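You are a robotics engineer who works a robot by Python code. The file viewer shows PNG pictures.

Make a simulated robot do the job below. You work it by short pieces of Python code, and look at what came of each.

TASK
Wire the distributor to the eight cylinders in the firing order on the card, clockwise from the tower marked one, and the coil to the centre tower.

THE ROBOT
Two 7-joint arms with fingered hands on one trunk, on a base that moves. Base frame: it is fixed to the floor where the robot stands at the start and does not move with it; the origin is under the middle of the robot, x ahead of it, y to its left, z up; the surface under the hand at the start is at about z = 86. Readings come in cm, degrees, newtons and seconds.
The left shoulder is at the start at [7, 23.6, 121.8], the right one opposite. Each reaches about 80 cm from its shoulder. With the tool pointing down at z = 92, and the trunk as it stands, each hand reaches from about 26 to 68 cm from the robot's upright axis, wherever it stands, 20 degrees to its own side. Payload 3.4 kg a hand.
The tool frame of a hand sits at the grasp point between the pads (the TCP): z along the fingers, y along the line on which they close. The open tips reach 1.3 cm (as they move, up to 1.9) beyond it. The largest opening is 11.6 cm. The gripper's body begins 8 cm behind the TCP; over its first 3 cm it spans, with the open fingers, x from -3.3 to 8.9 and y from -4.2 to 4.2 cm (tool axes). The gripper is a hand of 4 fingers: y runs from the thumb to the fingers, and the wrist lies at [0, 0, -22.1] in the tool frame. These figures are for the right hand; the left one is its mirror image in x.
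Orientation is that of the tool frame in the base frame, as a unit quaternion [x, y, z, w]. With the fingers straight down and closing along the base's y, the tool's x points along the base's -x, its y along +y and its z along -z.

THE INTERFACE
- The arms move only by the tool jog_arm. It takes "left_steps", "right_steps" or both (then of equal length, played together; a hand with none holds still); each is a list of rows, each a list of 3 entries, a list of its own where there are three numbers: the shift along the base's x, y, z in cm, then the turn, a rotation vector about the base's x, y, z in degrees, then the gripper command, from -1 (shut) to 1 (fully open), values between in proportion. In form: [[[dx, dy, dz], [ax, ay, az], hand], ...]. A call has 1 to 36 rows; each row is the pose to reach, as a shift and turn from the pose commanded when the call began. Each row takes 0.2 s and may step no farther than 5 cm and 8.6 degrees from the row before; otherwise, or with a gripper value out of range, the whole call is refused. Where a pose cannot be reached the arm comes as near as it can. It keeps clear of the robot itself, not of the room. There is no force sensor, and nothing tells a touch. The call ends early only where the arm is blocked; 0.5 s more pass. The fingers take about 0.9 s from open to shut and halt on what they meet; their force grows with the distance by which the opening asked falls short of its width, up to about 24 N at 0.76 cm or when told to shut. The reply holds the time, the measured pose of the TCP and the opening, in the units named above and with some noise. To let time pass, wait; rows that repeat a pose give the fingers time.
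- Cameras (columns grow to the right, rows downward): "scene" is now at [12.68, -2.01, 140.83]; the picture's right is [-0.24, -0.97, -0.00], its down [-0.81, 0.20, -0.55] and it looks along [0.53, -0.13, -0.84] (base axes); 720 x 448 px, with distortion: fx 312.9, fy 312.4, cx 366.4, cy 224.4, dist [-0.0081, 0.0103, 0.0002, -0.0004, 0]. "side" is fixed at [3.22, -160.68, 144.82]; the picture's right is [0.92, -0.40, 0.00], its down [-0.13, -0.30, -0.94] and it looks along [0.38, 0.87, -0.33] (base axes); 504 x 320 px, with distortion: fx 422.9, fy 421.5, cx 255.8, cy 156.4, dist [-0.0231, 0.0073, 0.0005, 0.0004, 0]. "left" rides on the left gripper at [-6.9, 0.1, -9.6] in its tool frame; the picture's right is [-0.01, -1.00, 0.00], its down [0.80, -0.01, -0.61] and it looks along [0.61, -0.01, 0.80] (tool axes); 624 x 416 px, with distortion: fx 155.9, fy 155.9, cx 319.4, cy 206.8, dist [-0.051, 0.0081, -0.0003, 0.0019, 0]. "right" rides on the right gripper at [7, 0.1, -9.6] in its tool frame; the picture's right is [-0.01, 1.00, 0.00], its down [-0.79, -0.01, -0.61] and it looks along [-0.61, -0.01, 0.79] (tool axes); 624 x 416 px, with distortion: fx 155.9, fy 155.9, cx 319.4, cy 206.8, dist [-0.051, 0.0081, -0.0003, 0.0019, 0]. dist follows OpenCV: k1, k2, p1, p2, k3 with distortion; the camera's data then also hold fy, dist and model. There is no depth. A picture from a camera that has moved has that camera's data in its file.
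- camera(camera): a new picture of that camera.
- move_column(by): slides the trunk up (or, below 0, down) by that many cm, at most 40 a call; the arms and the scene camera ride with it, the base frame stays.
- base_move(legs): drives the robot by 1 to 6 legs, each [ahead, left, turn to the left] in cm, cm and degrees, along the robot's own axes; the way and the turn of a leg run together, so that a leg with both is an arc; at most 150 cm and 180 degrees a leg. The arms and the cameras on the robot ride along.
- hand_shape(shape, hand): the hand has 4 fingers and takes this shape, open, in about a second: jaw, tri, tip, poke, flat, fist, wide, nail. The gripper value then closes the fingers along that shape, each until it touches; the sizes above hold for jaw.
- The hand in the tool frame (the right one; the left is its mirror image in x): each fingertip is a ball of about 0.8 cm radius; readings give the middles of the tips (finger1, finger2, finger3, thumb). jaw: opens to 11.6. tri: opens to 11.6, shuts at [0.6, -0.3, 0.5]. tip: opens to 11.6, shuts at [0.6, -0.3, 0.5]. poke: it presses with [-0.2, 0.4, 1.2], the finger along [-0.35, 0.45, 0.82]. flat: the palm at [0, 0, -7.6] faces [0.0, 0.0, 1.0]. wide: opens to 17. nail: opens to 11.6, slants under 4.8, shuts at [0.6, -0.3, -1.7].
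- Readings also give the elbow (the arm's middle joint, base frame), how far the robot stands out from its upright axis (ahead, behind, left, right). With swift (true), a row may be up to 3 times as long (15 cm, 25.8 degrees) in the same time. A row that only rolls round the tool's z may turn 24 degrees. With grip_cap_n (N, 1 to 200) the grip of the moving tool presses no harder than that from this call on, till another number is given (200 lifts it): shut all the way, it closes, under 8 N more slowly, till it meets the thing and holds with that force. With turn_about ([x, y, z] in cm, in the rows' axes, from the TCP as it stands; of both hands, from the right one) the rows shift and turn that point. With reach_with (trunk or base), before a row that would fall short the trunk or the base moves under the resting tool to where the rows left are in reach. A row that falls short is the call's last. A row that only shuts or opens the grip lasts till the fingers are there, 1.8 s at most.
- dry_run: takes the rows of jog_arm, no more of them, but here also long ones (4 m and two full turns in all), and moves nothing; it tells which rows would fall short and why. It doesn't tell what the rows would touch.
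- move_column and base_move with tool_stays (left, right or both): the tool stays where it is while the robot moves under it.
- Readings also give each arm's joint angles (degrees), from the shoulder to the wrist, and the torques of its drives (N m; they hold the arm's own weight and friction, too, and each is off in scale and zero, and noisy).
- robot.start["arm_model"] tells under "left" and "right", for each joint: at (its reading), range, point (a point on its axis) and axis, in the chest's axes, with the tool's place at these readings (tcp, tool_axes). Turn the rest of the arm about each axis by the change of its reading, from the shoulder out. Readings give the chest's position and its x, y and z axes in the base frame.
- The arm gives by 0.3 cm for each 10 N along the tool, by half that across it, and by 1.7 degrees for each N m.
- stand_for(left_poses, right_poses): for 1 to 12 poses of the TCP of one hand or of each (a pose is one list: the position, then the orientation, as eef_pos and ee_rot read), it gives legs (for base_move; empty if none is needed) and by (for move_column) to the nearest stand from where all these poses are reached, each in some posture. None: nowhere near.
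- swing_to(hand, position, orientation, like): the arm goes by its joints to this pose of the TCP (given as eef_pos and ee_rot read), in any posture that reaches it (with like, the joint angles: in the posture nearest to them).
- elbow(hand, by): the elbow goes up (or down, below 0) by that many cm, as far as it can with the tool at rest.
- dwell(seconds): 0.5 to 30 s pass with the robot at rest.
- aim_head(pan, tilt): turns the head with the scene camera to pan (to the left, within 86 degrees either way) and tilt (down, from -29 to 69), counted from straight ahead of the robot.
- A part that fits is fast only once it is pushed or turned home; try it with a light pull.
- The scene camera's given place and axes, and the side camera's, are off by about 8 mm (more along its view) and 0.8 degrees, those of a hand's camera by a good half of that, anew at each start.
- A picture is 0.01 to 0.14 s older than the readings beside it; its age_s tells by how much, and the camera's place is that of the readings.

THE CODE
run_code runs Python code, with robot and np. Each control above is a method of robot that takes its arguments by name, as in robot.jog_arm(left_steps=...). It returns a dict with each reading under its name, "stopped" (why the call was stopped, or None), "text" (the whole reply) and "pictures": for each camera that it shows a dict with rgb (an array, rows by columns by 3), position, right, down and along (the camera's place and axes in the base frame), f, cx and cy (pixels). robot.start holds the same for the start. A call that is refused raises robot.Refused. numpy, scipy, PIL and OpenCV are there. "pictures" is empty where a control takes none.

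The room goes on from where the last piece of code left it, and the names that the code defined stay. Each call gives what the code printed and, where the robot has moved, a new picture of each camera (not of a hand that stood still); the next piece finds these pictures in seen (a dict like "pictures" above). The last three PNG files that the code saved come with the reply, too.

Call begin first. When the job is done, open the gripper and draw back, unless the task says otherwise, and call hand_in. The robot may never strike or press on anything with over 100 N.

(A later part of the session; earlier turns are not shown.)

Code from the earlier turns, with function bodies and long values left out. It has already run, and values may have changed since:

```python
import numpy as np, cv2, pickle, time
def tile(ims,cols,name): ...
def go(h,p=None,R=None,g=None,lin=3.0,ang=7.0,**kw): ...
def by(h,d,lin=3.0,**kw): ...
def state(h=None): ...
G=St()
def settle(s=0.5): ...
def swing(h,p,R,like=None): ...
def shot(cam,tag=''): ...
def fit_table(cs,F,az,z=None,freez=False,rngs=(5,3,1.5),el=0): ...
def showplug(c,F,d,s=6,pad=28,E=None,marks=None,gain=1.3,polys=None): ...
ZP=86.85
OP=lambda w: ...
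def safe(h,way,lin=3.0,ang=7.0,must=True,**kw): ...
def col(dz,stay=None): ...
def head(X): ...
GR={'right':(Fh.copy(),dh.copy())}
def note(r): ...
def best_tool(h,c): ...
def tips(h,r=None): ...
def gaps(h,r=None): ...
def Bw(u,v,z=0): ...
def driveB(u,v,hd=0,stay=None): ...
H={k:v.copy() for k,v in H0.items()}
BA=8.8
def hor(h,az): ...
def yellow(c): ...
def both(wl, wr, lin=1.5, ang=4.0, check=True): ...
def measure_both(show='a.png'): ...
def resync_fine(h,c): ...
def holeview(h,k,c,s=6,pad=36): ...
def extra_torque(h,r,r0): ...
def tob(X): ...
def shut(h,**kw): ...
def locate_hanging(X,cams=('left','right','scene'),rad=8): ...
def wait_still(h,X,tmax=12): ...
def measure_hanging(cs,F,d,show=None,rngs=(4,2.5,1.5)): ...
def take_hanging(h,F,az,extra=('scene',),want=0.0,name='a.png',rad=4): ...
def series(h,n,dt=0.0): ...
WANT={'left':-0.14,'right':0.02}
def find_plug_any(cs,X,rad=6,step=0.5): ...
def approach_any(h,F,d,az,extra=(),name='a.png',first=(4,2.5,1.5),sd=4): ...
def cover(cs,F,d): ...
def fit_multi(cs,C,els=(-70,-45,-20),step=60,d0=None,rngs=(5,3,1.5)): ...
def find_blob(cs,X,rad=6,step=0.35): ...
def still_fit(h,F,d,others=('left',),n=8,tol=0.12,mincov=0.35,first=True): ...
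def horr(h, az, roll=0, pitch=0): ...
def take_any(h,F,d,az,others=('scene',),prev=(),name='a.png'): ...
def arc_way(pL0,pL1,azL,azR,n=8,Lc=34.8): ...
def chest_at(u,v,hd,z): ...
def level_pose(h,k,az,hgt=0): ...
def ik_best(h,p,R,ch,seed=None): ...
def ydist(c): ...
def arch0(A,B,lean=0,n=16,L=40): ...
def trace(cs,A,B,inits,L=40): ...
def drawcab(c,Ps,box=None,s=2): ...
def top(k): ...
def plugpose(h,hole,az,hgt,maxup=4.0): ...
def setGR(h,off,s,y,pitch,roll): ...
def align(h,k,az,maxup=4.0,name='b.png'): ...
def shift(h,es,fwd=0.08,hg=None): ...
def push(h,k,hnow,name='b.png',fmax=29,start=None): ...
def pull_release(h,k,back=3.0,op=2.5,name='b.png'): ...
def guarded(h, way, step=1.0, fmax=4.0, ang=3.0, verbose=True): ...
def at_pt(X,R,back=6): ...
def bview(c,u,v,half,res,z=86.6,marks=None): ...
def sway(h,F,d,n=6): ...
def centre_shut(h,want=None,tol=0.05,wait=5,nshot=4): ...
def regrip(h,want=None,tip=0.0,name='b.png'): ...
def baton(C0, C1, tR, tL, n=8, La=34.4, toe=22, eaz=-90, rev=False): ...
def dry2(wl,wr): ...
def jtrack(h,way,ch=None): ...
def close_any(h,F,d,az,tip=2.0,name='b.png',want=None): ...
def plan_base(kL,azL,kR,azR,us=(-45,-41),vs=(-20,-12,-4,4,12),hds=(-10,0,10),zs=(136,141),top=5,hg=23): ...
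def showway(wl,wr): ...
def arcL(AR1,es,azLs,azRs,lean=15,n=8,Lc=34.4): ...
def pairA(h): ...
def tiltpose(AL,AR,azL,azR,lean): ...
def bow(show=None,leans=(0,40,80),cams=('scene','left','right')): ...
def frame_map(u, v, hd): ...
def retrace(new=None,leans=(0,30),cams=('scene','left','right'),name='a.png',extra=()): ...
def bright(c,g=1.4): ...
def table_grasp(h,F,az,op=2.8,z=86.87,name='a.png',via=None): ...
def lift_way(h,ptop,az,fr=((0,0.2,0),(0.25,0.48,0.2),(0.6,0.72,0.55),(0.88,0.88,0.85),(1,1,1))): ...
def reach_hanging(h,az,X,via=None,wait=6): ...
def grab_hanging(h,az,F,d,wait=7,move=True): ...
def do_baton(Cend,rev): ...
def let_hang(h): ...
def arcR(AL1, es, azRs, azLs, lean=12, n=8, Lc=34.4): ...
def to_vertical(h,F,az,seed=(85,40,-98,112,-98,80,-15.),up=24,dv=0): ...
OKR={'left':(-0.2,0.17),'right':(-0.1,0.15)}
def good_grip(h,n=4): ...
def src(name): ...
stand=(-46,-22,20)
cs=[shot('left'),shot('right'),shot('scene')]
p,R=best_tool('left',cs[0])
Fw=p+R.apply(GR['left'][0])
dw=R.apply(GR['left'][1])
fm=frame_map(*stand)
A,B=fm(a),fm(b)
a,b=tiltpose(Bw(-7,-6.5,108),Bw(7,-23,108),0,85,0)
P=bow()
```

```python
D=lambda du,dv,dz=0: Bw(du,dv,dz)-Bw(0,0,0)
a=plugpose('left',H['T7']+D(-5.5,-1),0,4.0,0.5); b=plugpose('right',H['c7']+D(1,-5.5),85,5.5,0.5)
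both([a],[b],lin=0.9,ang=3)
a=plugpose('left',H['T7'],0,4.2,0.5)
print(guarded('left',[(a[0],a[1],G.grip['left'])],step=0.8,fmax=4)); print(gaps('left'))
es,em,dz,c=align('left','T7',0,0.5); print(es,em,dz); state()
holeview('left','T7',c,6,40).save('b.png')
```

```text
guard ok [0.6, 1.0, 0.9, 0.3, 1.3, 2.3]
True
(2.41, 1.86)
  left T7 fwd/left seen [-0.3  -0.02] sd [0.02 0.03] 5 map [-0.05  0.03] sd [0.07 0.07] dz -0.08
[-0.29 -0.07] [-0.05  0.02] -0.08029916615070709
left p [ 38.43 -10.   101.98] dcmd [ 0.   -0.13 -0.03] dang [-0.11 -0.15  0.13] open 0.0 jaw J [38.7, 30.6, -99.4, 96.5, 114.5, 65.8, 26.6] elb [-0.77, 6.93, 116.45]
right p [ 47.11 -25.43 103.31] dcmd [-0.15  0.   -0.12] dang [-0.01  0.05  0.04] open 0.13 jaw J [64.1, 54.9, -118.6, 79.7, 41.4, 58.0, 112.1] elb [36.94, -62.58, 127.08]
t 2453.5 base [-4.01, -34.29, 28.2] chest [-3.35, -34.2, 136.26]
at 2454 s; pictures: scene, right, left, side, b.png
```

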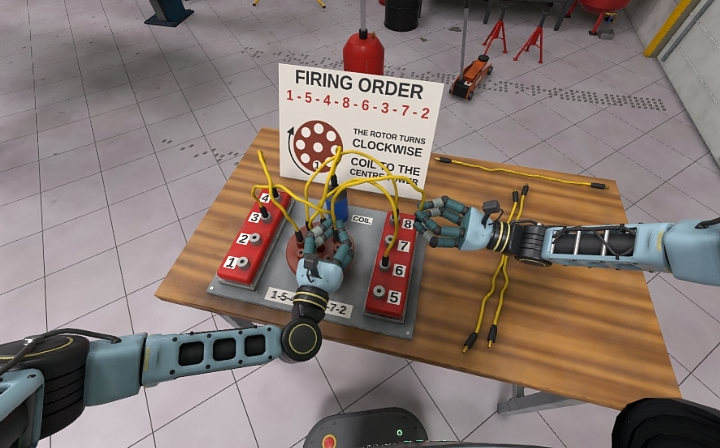

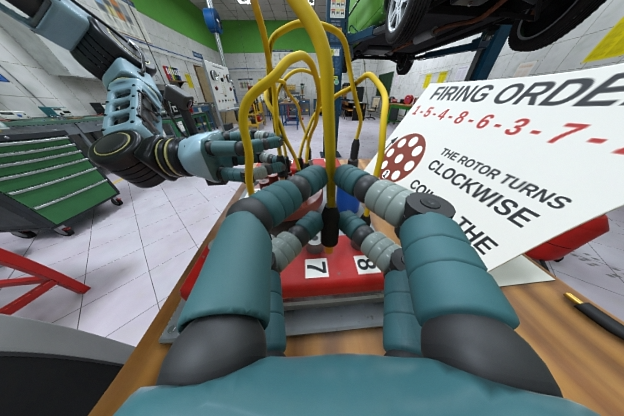

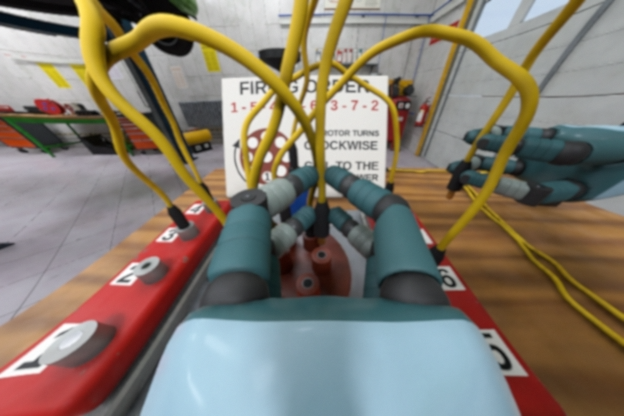

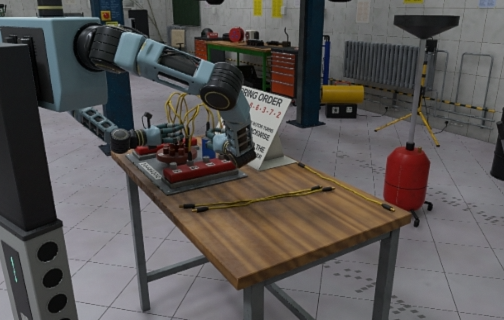

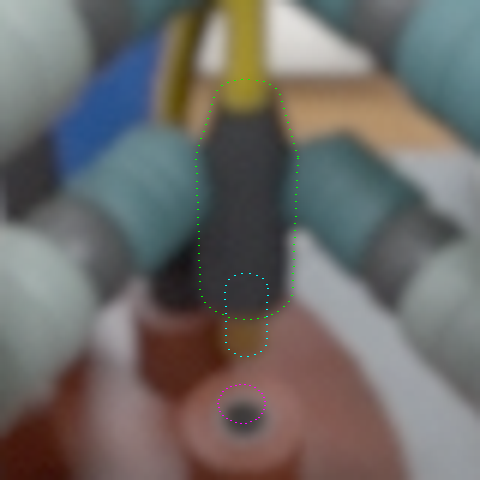

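```python
shift('left',es,0.08)
ok=push('left','T7',3.0+dz); print(ok)
if ok: print(pull_release('left','T7',op=2.1))
state()
```

```text
1.30:h1.29 F[1, 0, 0] | 1.05:h1.03 F[0, 0, 0] | 0.80:h0.86 F[-1, 0, 3] | 0.50:h0.52 F[0, 0, 5] | 0.20:h0.46 F[0, 0, 6] | 0.00:h0.37 F[-3, 0, 12] | -0.15:h0.34 F[-2, 0, 13] | -0.25:h0.23 F[1, 0, 13] | -0.35:h0.15 F[-2, 1, 16] | -0.45:h0.12 F[0, 0, 16] | -0.55:h-0.18 F[-1, 0, 13] | -0.65:h-0.22 F[0, 0, 12] | -0.75:h-0.25 F[-2, 0, 17] CLICK at 16 N
True
pull -0.45:h-0.12 F7.1 | -0.25:h-0.13 F3.1 | -0.10:h-0.20 F0.7 | 0.03:h-0.17 F-4.1
seated plug minus socket [ 0.18 -0.04 -0.5 ] [-174.  -81.]
True
left p [ 35.31 -10.55  98.65] dcmd [ 0.16 -0.17 -0.14] dang [-0.12 -0.07  0.12] open 2.21 jaw J [35.4, 30.4, -103.3, 93.5, 109.7, 69.7, 31.2] elb [-2.05, 6.48, 115.59]
right p [ 47.3  -25.66 103.39] dcmd [ 0.04 -0.23 -0.04] dang [-0.12  0.05 -0.08] open 0.13 jaw J [64.1, 54.8, -118.6, 79.6, 41.4, 58.1, 112.1] elb [37.34, -62.55, 127.25]
t 2469.5 base [-4.01, -34.29, 28.2] chest [-3.39, -34.29, 136.27]
at 2469 s; pictures: scene, left, side, b.png
```

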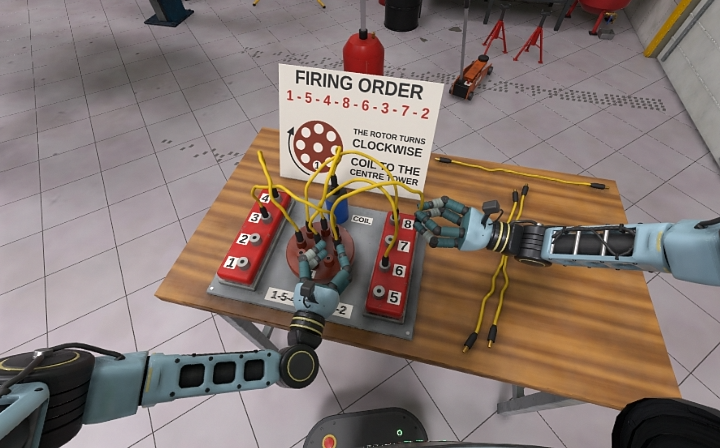

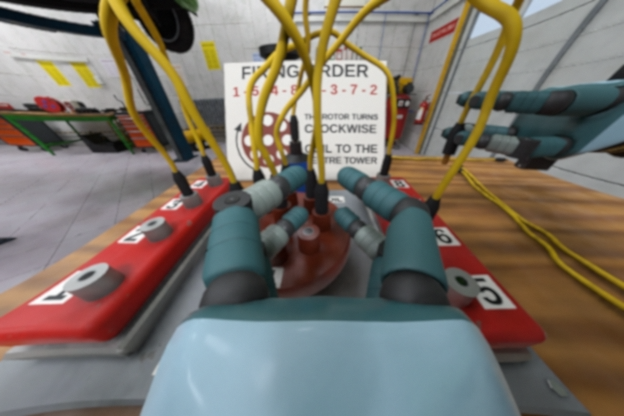

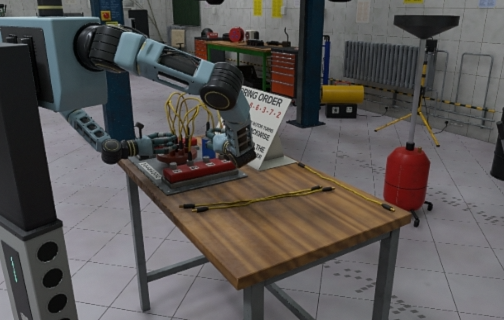

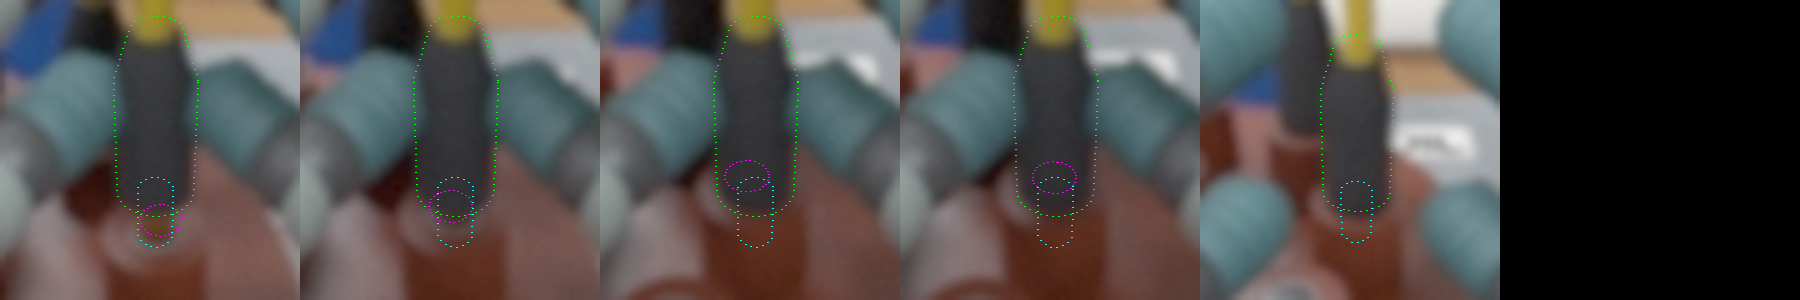

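```python
p,R=G.cmd['left']; print(guarded('left',[(p-R.apply([0,0,6])+[0,0,2],R,G.grip['left'])],step=1.0,fmax=4))
b=plugpose('right',H['c7'],85,4.6,0.5)
print(guarded('right',[(b[0],b[1],G.grip['right'])],step=0.8,fmax=4)); print(gaps('right'))
es,em,dz,c=align('right','c7',85,0.5); print(es,em,dz); state()
holeview('right','c7',c,6,40).save('b.png')
```

```text
guard ok [1.5, 2.3, 0.4, 1.0, 1.4, 0.4]
True
guard ok [0.3, 0.3, 0.7, 0.2, 0.5, 0.7, 0.7]
True
(2.39, 1.87)
  right c7 fwd/left seen [0.02 0.05] sd [0.04 0.16] 3 map [0.11 0.07] sd [0.05 0.07] dz -0.01
[-0.06  0.02] [-0.08  0.11] -0.013546348548567889
left p [ 29.3  -11.28 100.62] dcmd [ 0.08  0.02 -0.12] dang [-0.2  -0.07  0.04] open 2.21 jaw J [31.5, 38.1, -105.1, 106.1, 105.6, 74.4, 26.1] elb [-5.43, 8.28, 115.77]
right p [ 45.33 -20.35 100.92] dcmd [-0.1  -0.2  -0.01] dang [-0.07  0.11 -0.02] open 0.13 jaw J [60.6, 45.8, -117.1, 75.5, 46.5, 55.0, 107.4] elb [37.39, -59.15, 124.8]
t 2484.5 base [-4.01, -34.29, 28.2] chest [-3.38, -34.3, 136.02]
at 2484 s; pictures: scene, right, left, side, b.png
```

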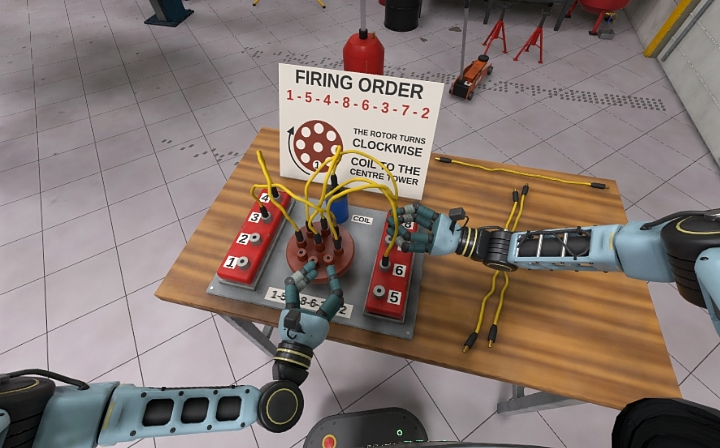

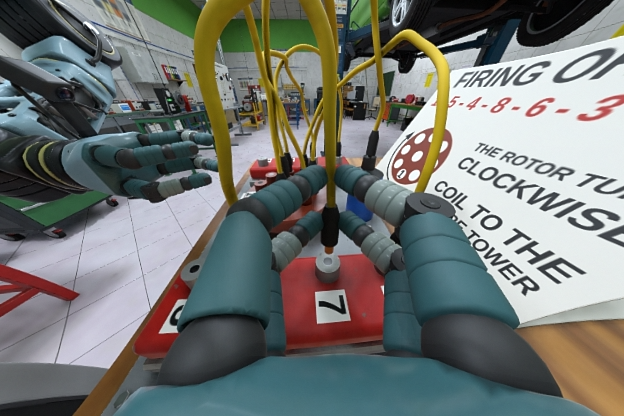

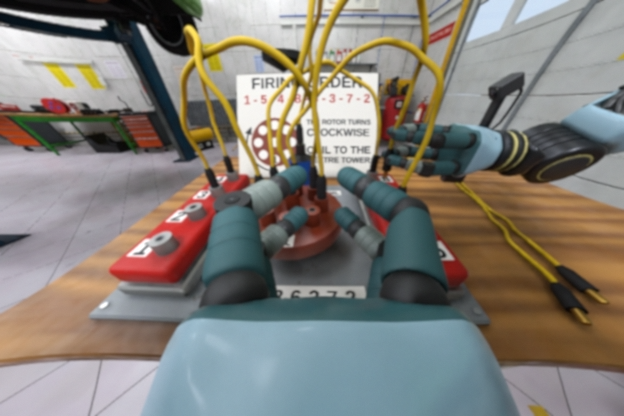

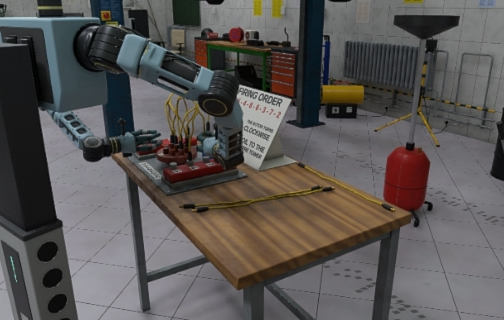

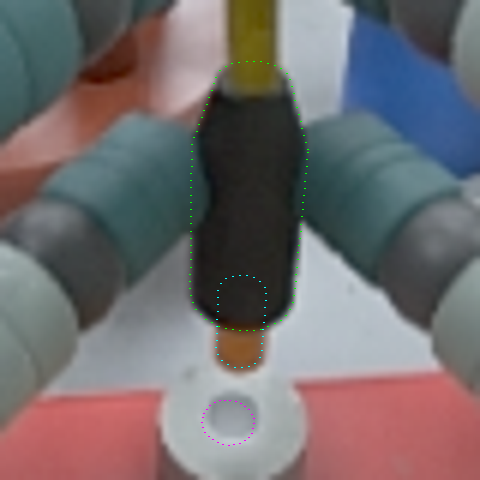

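```python
shift('right',(es+em)/2,0.03)
ok=push('right','c7',3.0+dz); print(ok)
if ok: print(pull_release('right','c7',op=2.1))
state()
```

```text
1.30:h1.26 F[0, 0, 0] | 1.05:h1.11 F[0, 0, 1] | 0.80:h0.86 F[0, 0, 4] | 0.50:h0.55 F[0, 0, 4] | 0.20:h0.55 F[0, 0, 9] | 0.00:h0.46 F[0, 0, 12] | -0.15:h0.32 F[0, -1, 16] | -0.25:h0.25 F[0, -1, 18] | -0.35:h0.32 F[0, -2, 19] | -0.45:h0.33 F[0, -1, 20] | -0.55:h0.21 F[0, -1, 21] | -0.65:h-0.10 F[0, -1, 15] | -0.75:h-0.12 F[0, -1, 18] CLICK at 21 N
True
pull -0.45:h-0.14 F10.5 | -0.25:h-0.06 F6.6 | -0.10:h-0.07 F3.6 | 0.03:h-0.06 F0.6 | 0.15:h-0.03 F-4.4
seated plug minus socket [ 0.12  0.05 -0.04] [-82. -87.]
True
left p [ 29.38 -11.41 100.68] dcmd [ 0.16 -0.11 -0.06] dang [-0.03 -0.22  0.04] open 2.21 jaw J [31.5, 38.0, -105.1, 106.1, 105.6, 74.5, 26.1] elb [-5.6, 7.99, 115.71]
right p [ 45.48 -23.29  97.74] dcmd [-0.08 -0.22 -0.03] dang [-0.   -0.06 -0.08] open 2.37 jaw J [55.4, 44.4, -116.7, 67.5, 44.5, 61.4, 108.5] elb [36.81, -59.05, 122.97]
t 2500.0 base [-4.01, -34.29, 28.2] chest [-3.37, -34.37, 136.1]
at 2500 s; pictures: scene, right, side, b.png
```

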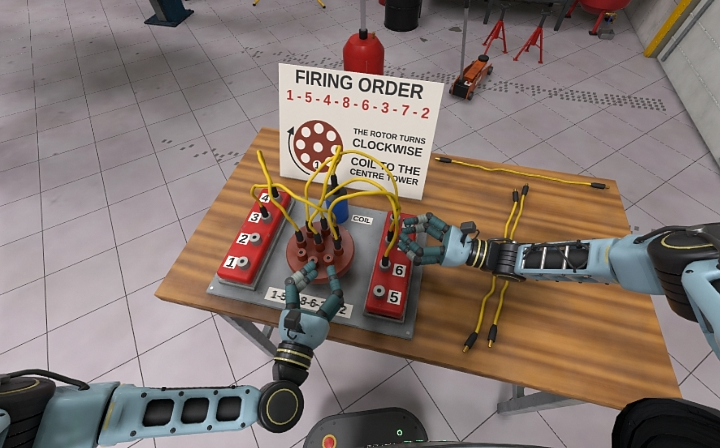

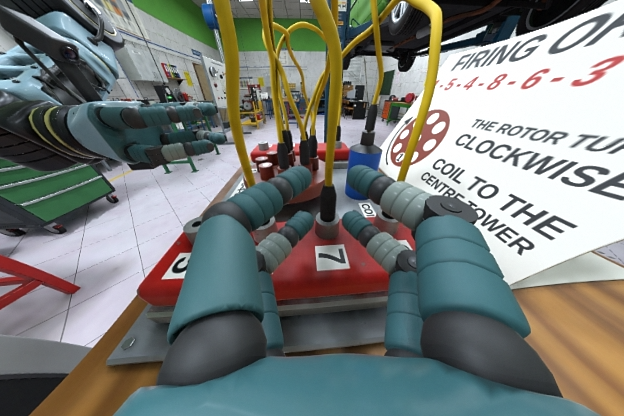

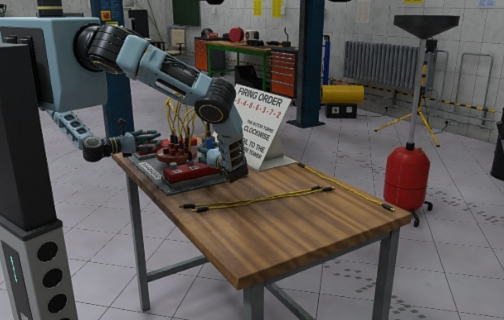

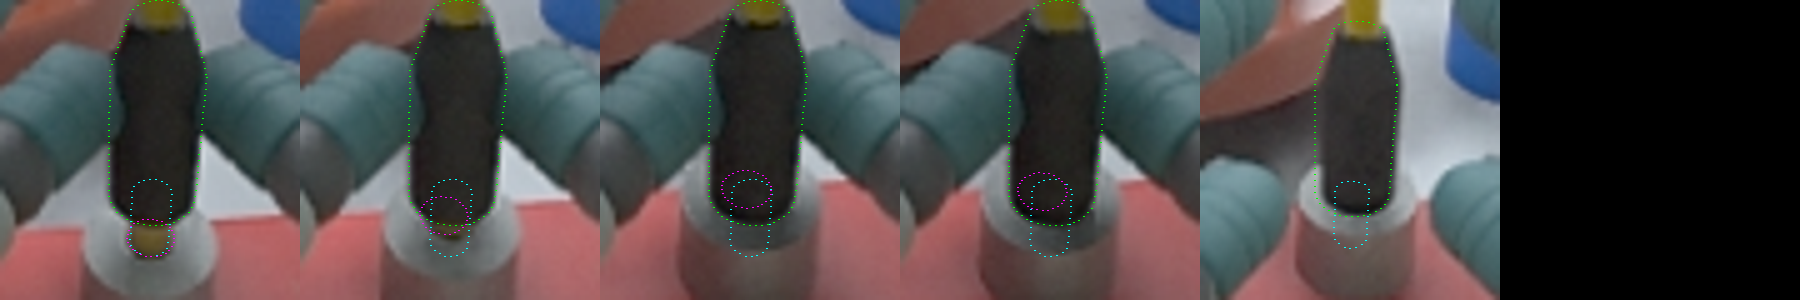

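```python
p,R=G.cmd['right']; print(guarded('right',[(p-R.apply([0,0,6])+[0,0,1.5],R,G.grip['right'])],step=1.0,fmax=4))
pl,Rl=G.cmd['left']; pr,Rr=G.cmd['right']
both([(pl+[0,0,6],Rl)],[(pr+[0,0,8],Rr)],lin=1.5,ang=4)
retrace('g',leans=(-20,0,30))
pl,Rl=G.cmd['left']; pr,Rr=G.cmd['right']
both([(pl+[0,0,4],Rl)],[(pr+[0,0,4],Rr)],lin=1.5,ang=4)
col(6)
def to_pick_ways():
    fm=frame_map(-44,-52,0)
    A=fm((Bw(4,-42,126),hor('left',-38))); B=fm((Bw(4,-70,124),hor('right',30)))
    pl,Rl=G.cmd['left']; pr,Rr=G.cmd['right']
    print(tob(pl),tob(pr),tob(A[0]),tob(B[0]))
    wl=[(np.r_[pl[:2],125],Rl),A]; wr=[(np.r_[pr[:2],124],Rr),B]
    print(dry2(wl,wr)); print(jtrack('left',wl)); print(jtrack('right',wr))
    return wl,wr
wl,wr=to_pick_ways()
```

```text
guard ok [0.5, 0.2, 1.0, 0.9, 0.4, 0.5]
True
e 4.8 5,0,101 5,0,103 6,-1,105 6,-3,107 7,-5,109 6,-7,110 6,-9,112 5,-11,112 4,-13,112 2,-15,111 1,-16,110 0,-17,107 -1,-17,105 -1,-16,102 -1,-16,100
d 5.1 4,3,101 4,3,103 6,3,105 8,3,107 9,1,108 10,0,110 11,-2,111 12,-4,112 13,-7,111 13,-9,110 13,-11,109 12,-13,107 12,-14,105 12,-15,103 11,-15,100
i 2.3 -1,0,102 -1,0,104 0,-1,106 0,-2,109 0,-3,111 0,-3,113 2,-4,115 4,-4,116 6,-4,116 9,-4,116 10,-3,114 11,-2,112 12,-2,109 13,-1,107 14,0,105
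f 3.8 5,15,100 5,16,103 4,15,105 3,14,107 2,12,109 1,10,110 1,8,111 1,5,112 0,3,112 -1,1,111 -1,-2,110 0,-3,108 1,-4,106 2,-4,103 3,-3,101
c 3.7 12,15,100 12,16,102 12,15,105 11,15,107 10,14,110 9,13,111 7,12,113 5,11,114 3,9,114 1,8,113 0,7,111 -1,6,108 -1,6,106 -1,5,104 0,5,101
g 2.9 0,-4,101 0,-4,103 0,-4,106 0,-4,108 0,-5,111 1,-7,112 1,-9,114 1,-11,114 2,-14,113 3,-15,112 3,-16,110 4,-16,107 5,-16,105 5,-16,102 5,-15,100
[ -9.72  -4.29 116.74] [  4.1  -24.4  117.21] [ -4.13   3.45 126.  ] [  5.17 -22.96 124.  ]
every row is in reach
left 
[[ 41.  49. -96. 142. 126.  75.  -1.   0.]
 [ 53.  72. -88. 133. 120.  31.  32.   0.]]
[[  85.   80. -119.  108.   26.   45.  131.    0.]
 [  72.   81. -114.  132.  109.   39.   46.    0.]]
at 2510 s; pictures: scene, right, left, side, a.png
```

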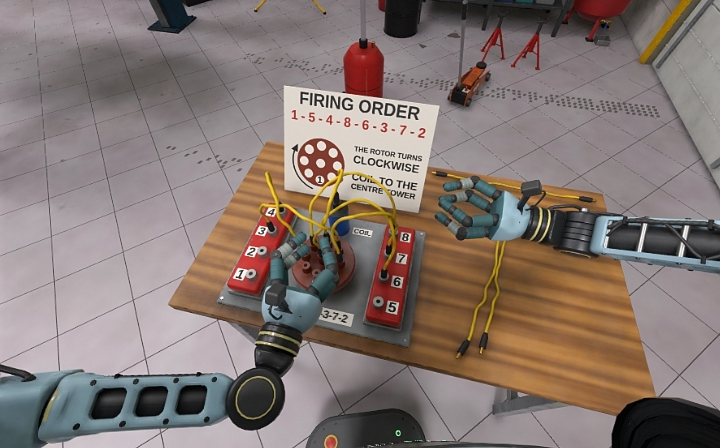

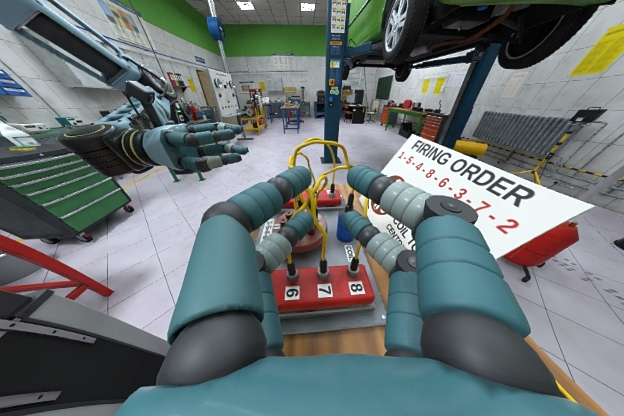

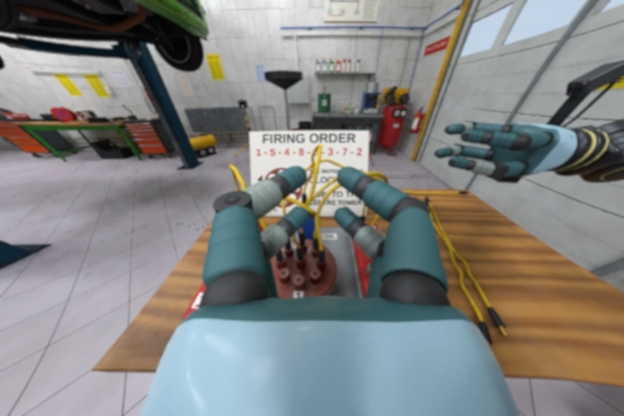

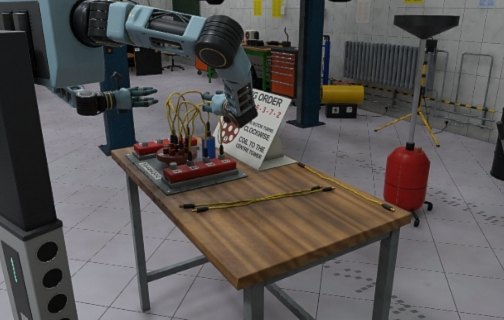

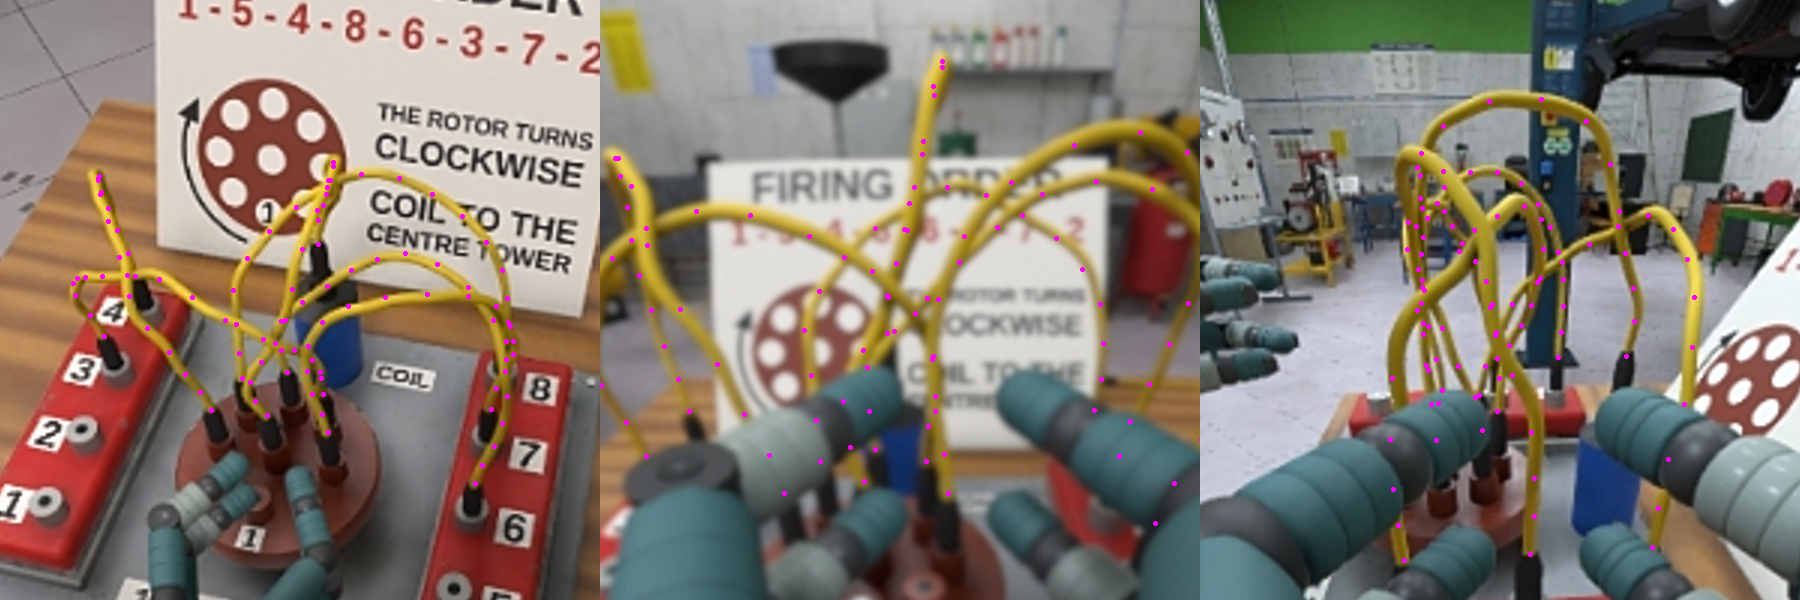

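```python
both(wl,wr,lin=2.5,ang=5)
driveB(-44,-52,0); head(Bw(2,-50,86)); state()
safe('right',[(Bw(4,-70,116),hor('right',30),OP(2.4))],lin=2.5)
c=shot('scene'); bview(c,12,-45,(18,30),0.05).save('a.png')
```

```text
resync left [-0.59  0.47 -0.18]
resync right [-0.67  0.24  0.05]
left p [ 48.78 -46.61 125.83] dcmd [ 0.14 -0.06  0.01] dang [0.1  0.06 0.1 ] open 2.21 jaw J [53.9, 72.4, -89.0, 133.3, 119.7, 31.7, 32.4] elb [11.29, -13.0, 135.94]
right p [ 52.81 -74.48 124.01] dcmd [ 0.11  0.   -0.04] dang [ 0.    0.   -0.15] open 2.36 jaw J [72.7, 82.7, -114.0, 132.9, 107.6, 38.8, 47.1] elb [22.82, -111.52, 139.07]
t 2517.7 base [3.24, -64.01, 8.5] chest [3.22, -63.81, 142.11]
at 2519 s; pictures: scene, right, left, side, a.png
```

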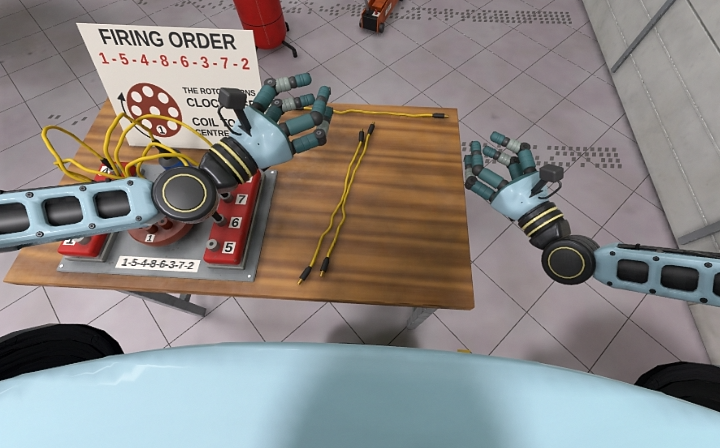

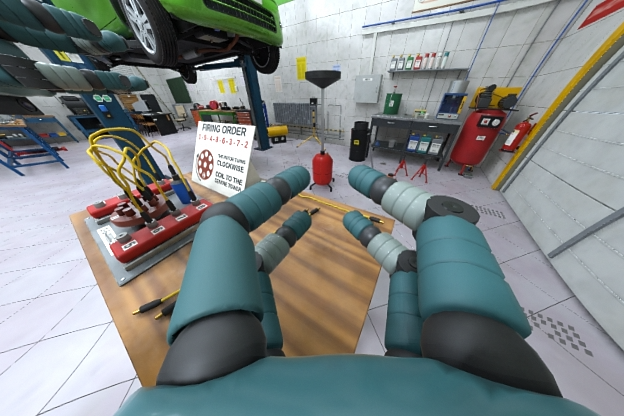

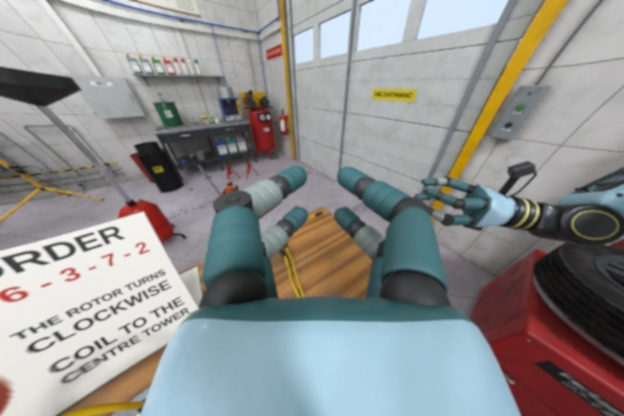

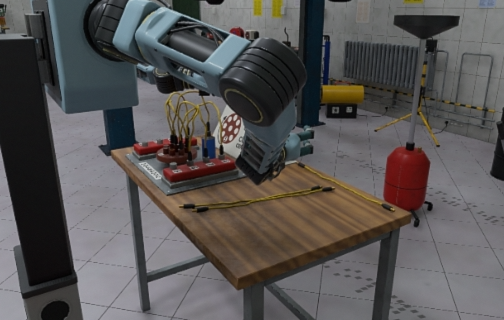

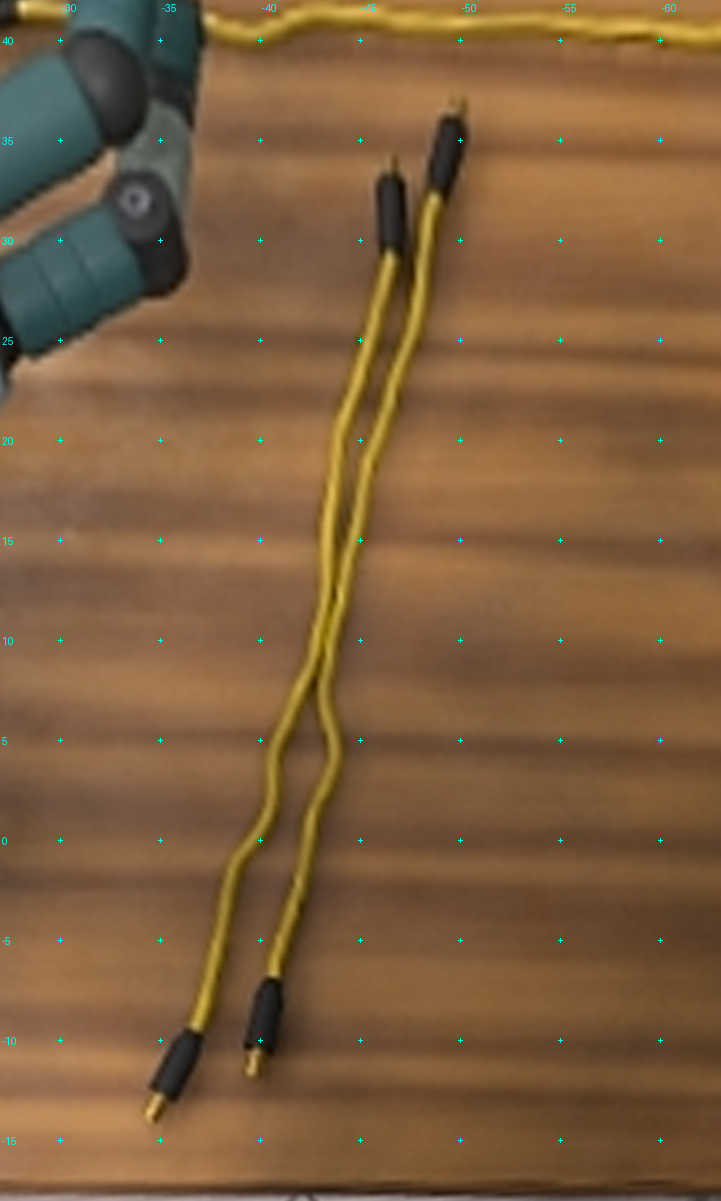

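```python
F=Bw(-10.4,-39.8,ZP); az=BA+168
safe('left',[(Bw(8,-28,127),hor('left',-38),OP(8))],lin=2.5)
pv,Rv,q,sp=to_vertical('right',F,az,dv=-12); print(sp.round())
if sp[:,2].min()>103 and sp[:,1].max()<-45:
    swing('right',pv,Rv,like=q); state()
    table_grasp('right',F,az,op=2.2,z=86.82)
```

```text
[  85.   19. -100.  100.  -97.   80.    5.] True path min/max [-21.54 -69.95 110.86] [  3.78 -50.79 129.08]
[[  4. -70. 116.]
 [  1. -62. 124.]
 [ -5. -56. 128.]
 [-13. -52. 129.]
 [-19. -51. 126.]
 [-22. -52. 120.]
 [-19. -53. 115.]
 [-13. -54. 111.]
 [ -3. -53. 111.]]
left p [ 50.37 -31.96 127.04] dcmd [0.01 0.06 0.04] dang [ 0.24 -0.06 -0.21] open 8.03 jaw J [54.0, 88.9, -83.2, 119.9, 65.2, 24.9, 97.5] elb [5.12, -12.05, 140.26]
right p [ 42.81 -58.16 111.28] dcmd [ 0.03 -0.04  0.  ] dang [ 0.12  0.23 -0.24] open 2.52 jaw J [84.2, 19.1, -99.3, 101.3, -97.6, 79.9, 5.4] elb [40.71, -88.21, 139.07]
t 2525.3 base [3.24, -64.01, 8.5] chest [3.33, -63.7, 142.32]
plug [-10.63 -40.06  86.85] 167.9 (53, 0.11)
touch force [ 0.   0.3 -2.1]
table off 0.72 s 1.97 y -0.08 pitch -89.7 roll 0.6 tip [-5.22 -0.05  1.22]
open 2531.0 off 0.72 s 1.98 y -0.03 pitch -92.8 roll -0.1 tip [-5.27 -0.04  1.04] (3.88, 3.87) 0.06
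(2.07, 1.29) [ 1.82  0.74  0.57 -1.8   1.08  0.51 -1.9  -0.99  0.46  1.87 -0.55  0.49]
shut 2532.9 off 1.35 s 2.29 y 0.02 pitch -97.8 roll 0.1 tip [-5.69  0.03  1.32] (2.07, 1.29) 0.08
Traceback (most recent call last):
  File "code235", line 6, in <module>
    table_grasp('right',F,az,op=2.2,z=86.82)
    ~~~~~~~~~~~^^^^^^^^^^^^^^^^^^^^^^^^^^^^^
RuntimeError: grip not as expected
at 2533 s; pictures: scene, right, left, side, a.png
```

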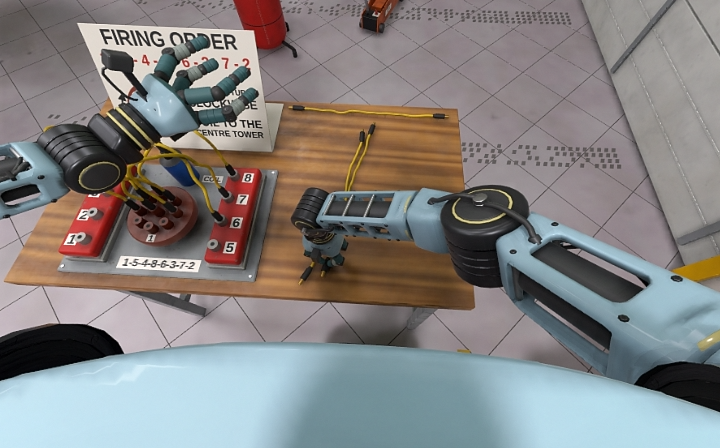

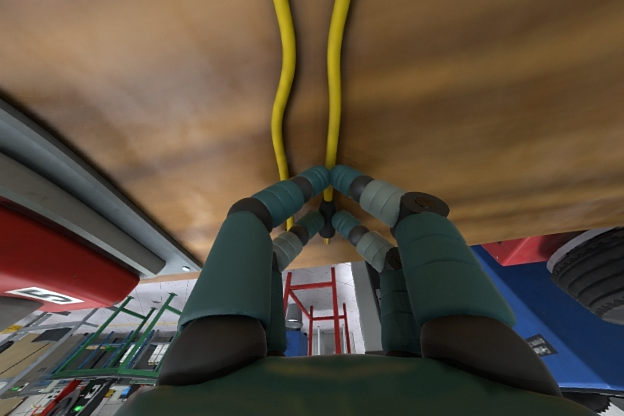

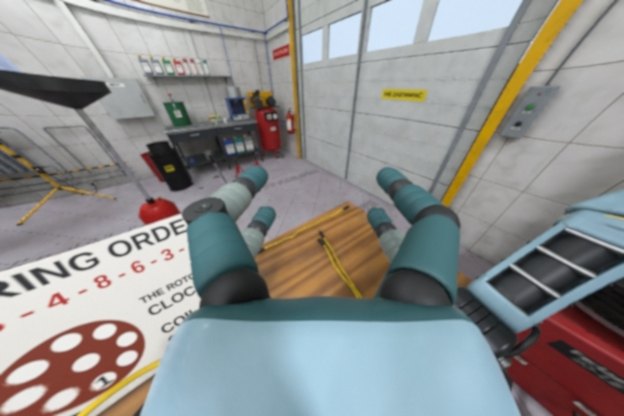

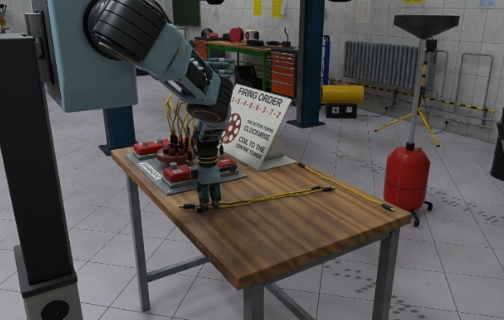

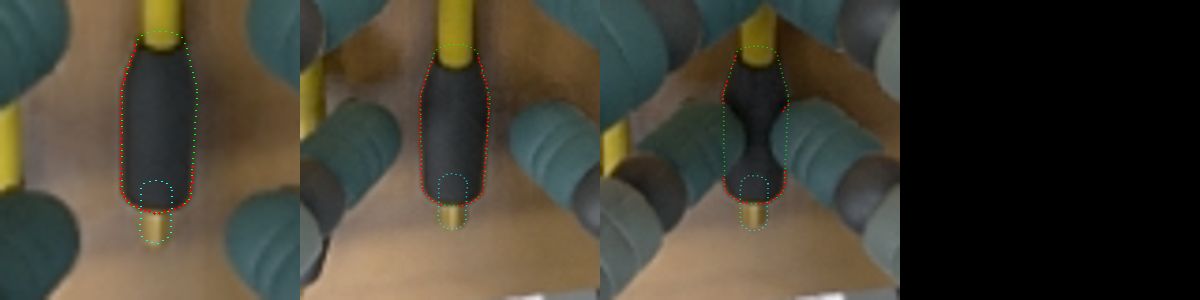

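```python
state(); print(G.cmd['right'][0], best_tool('right',shot('right'))[0])
go('right',g=OP(2.2)); by('right',[0,0,1.5],lin=0.7); settle(); state()
c=bright(shot('right')); F2,az2,el,E,q=fit_table([c],Bw(-10.63,-40.06,ZP),BA+168,rngs=(4,2.5,1.5)); print(tob(F2),az2-BA,q)
print(G.cmd['right'][0], best_tool('right',c)[0])
```

```text
left p [ 50.46 -32.01 127.  ] dcmd [0.1  0.01 0.  ] dang [ 0.16 -0.04 -0.29] open 8.03 jaw J [54.1, 88.8, -83.1, 119.9, 65.5, 24.7, 97.3] elb [5.03, -12.28, 140.48]
right p [ 37.8  -47.07  88.08] dcmd [-0.   -0.1   0.77] dang [ 0.12  0.23 -0.64] open 0.0 jaw J [53.8, -18.1, -112.7, 42.7, -108.5, 59.2, -5.0] elb [31.25, -72.22, 126.78]
t 2532.9 base [3.24, -64.01, 8.5] chest [3.24, -63.58, 142.24]
[ 37.8  -46.97  87.31] [ 37.82 -47.09  88.08]
left p [ 50.47 -32.01 127.  ] dcmd [0.11 0.01 0.  ] dang [ 0.16 -0.04 -0.13] open 8.03 jaw J [54.1, 88.8, -83.1, 119.9, 65.5, 24.7, 97.3] elb [5.03, -12.28, 140.48]
right p [ 37.78 -47.01  89.33] dcmd [-0.02 -0.04  0.52] dang [-0.11  0.12 -0.18] open 2.21 jaw J [56.5, -15.8, -112.4, 48.8, -108.7, 60.9, -2.5] elb [32.62, -72.93, 127.03]
t 2535.5 base [3.24, -64.01, 8.5] chest [3.27, -63.59, 142.24]
[-10.47 -40.05  86.85] 167.45735126659045 (48, 0.05)
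[ 37.8  -46.97  88.81] [ 37.81 -47.06  89.43]
at 2535 s; pictures: scene, right, side
```

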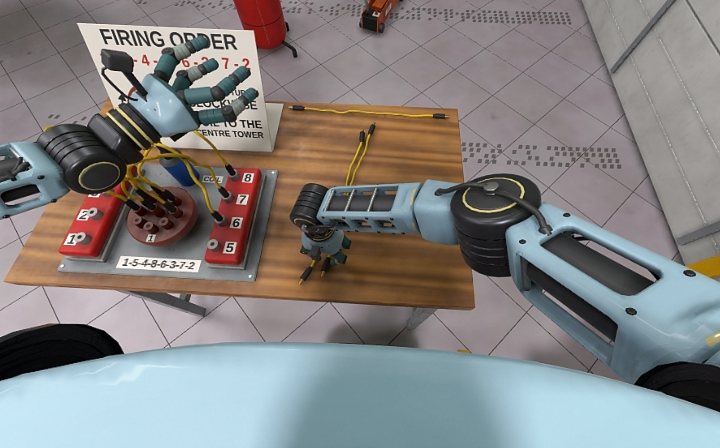

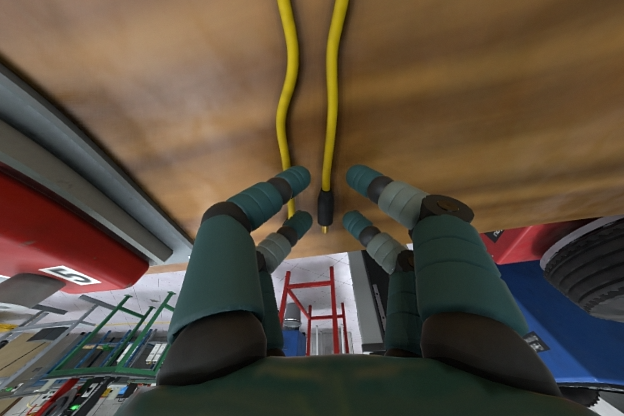

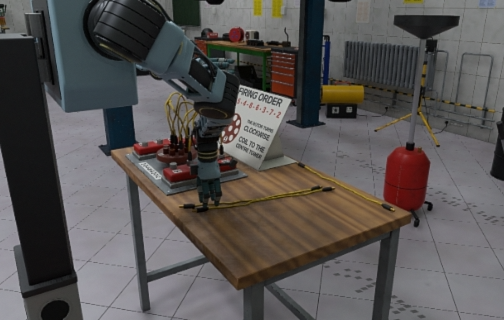

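```python
resync_fine('right',shot('right')); by('right',[0,0,8],lin=2)
driveB(-44,-42,0); state()
F=Bw(-10.5,-40.05,ZP); az=BA+167.6
table_grasp('right',F,az,op=2.2,z=86.82); state()
```

```text
left p [ 48.1  -21.15 126.98] dcmd [ 0.33 -0.02 -0.02] dang [ 0.16 -0.04 -0.28] open 8.03 jaw J [54.0, 89.0, -83.2, 119.9, 65.2, 24.8, 97.6] elb [2.48, -1.62, 140.76]
right p [ 35.45 -36.22  97.53] dcmd [0.1  0.06 0.1 ] dang [-0.17 -0.23 -0.2 ] open 2.21 jaw J [67.2, -9.3, -108.1, 68.1, -106.7, 69.2, 5.7] elb [34.29, -64.86, 131.15]
t 2538.6 base [0.93, -53.53, 9.0] chest [1.04, -52.97, 142.18]
plug [-10.5  -39.97  86.85] 167.5 (53, 0.03)
touch force [-0.7 -0.5  4.2]
table off 0.10 s 2.36 y 0.08 pitch -90.1 roll 0.3 tip [-5.61  0.11  0.57]
open 2543.8 off 0.05 s 2.11 y 0.05 pitch -89.5 roll -0.3 tip [-5.36  0.04  0.56] (3.8, 3.88) 0.04
(2.28, 1.71) [ 1.94  0.87  0.58 -1.82  1.21  0.43 -1.9  -1.07  0.26  1.85 -0.84  0.58]
shut 2546.3 off 0.47 s 2.33 y 0.06 pitch -95.2 roll -0.6 tip [-5.61  0.03  0.62] (2.28, 1.71) 0.11
lifted 2547.6 off 0.53 s 2.27 y 0.07 pitch -96.8 roll -0.7 tip [-5.56  0.02  0.58] (2.28, 1.71) 0.05
left p [ 48.04 -21.45 127.02] dcmd [ 0.27 -0.32  0.02] dang [ 0.16 -0.04 -0.28] open 8.03 jaw J [54.0, 89.0, -83.2, 119.8, 65.0, 24.9, 97.8] elb [2.48, -1.62, 140.76]
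right p [ 37.9  -47.02  90.29] dcmd [ 0.15 -0.34  0.07] dang [-0.23 -0.11 -0.36] open 0.14 jaw J [63.0, 7.1, -113.7, 76.3, -113.5, 59.8, 4.5] elb [35.13, -72.54, 128.51]
t 2547.6 base [0.93, -53.54, 9.0] chest [1.19, -53.3, 142.31]
at 2548 s; pictures: scene, right, left, side, a.png
```

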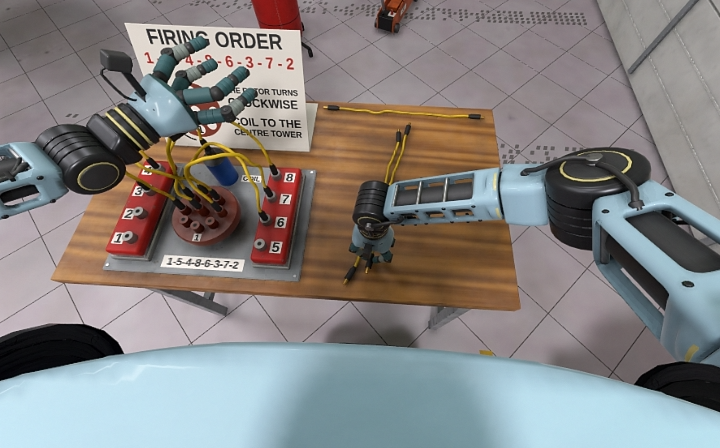

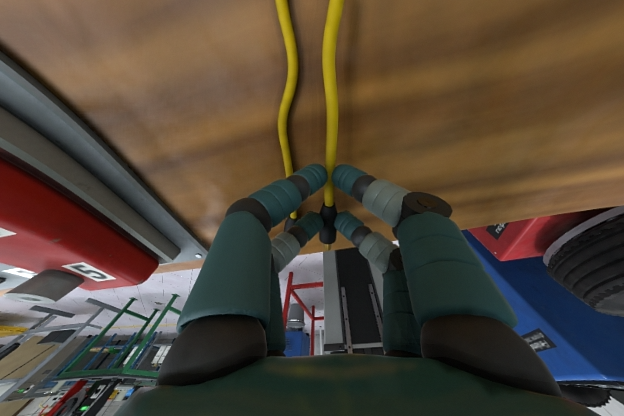

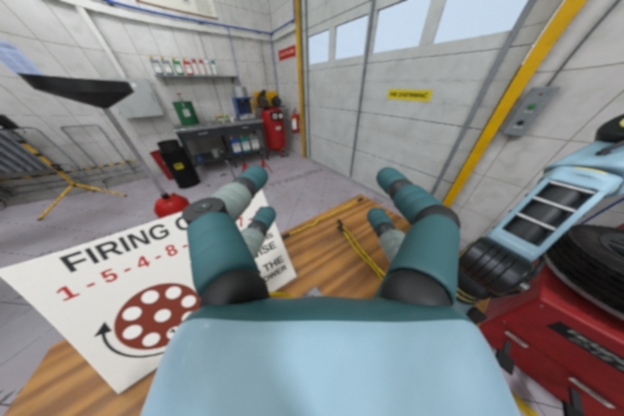

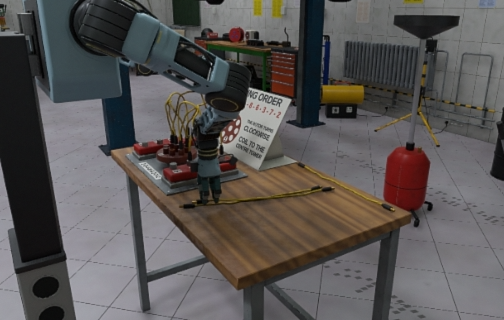

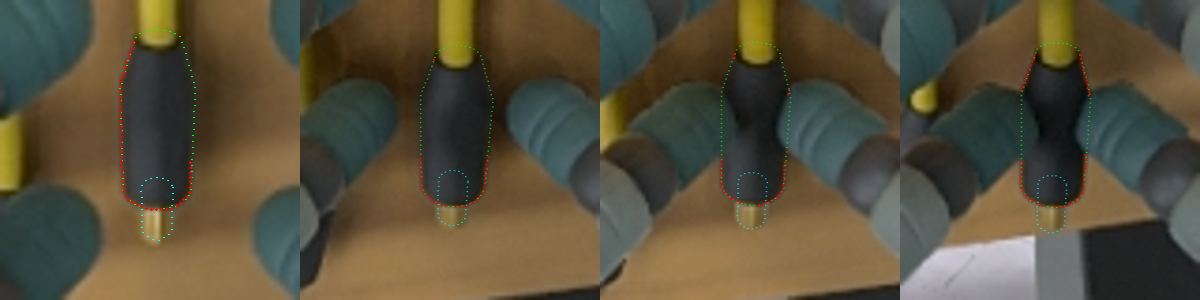

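```python
by('right',[0,0,2],lin=0.7)
driveB(-44,-52,0)
w=lift_way('right',Bw(10,-55,142),66); safe('right',w,lin=0.8,ang=3.5); head(Bw(10,-50,112)); print(gaps('right'))
safe('left',[(Bw(4,-45,124),hor('left',-38),OP(8))],lin=2.5); state()
F,d=reach_hanging('left',-38,Bw(10,-55,98.8)); state()
```

```text
resync left [ 0.54 -0.2   0.03]
resync right [ 0.51 -0.37  0.01]
(2.23, 1.87)
left p [ 49.07 -49.7  124.04] dcmd [ 0.06 -0.27  0.04] dang [0.26 0.02 0.13] open 8.03 jaw J [50.4, 63.7, -88.1, 129.7, 123.5, 34.8, 24.5] elb [13.37, -14.72, 133.15]
right p [ 56.44 -58.55 142.07] dcmd [-0.03 -0.15  0.07] dang [ 0.08  0.07 -0.43] open 0.12 jaw J [67.6, 55.7, -63.9, 110.8, -45.6, 18.0, 39.7] elb [32.59, -104.22, 136.76]
t 2569.5 base [2.45, -63.8, 9.1] chest [2.83, -63.82, 142.26]
  multi [ 56.68 -57.51  98.92] [-11.4 -87.6] cover [0.83 0.75] y 0.34
left p [ 48.28 -54.22 102.9 ] dcmd [ 0.1  -0.46  0.1 ] dang [ 0.33 -0.    0.05] open 8.03 jaw J [34.3, 36.7, -97.1, 87.4, 86.7, 47.7, 52.3] elb [16.54, -23.32, 122.67]
right p [ 56.41 -58.54 142.08] dcmd [-0.06 -0.14  0.08] dang [ 0.03  0.14 -0.38] open 0.12 jaw J [67.5, 55.7, -63.9, 110.7, -45.6, 18.0, 39.6] elb [32.59, -104.22, 136.76]
t 2578.7 base [2.45, -63.8, 9.1] chest [2.79, -63.81, 142.3]
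at 2579 s; pictures: scene, right, left, side, a.png
```

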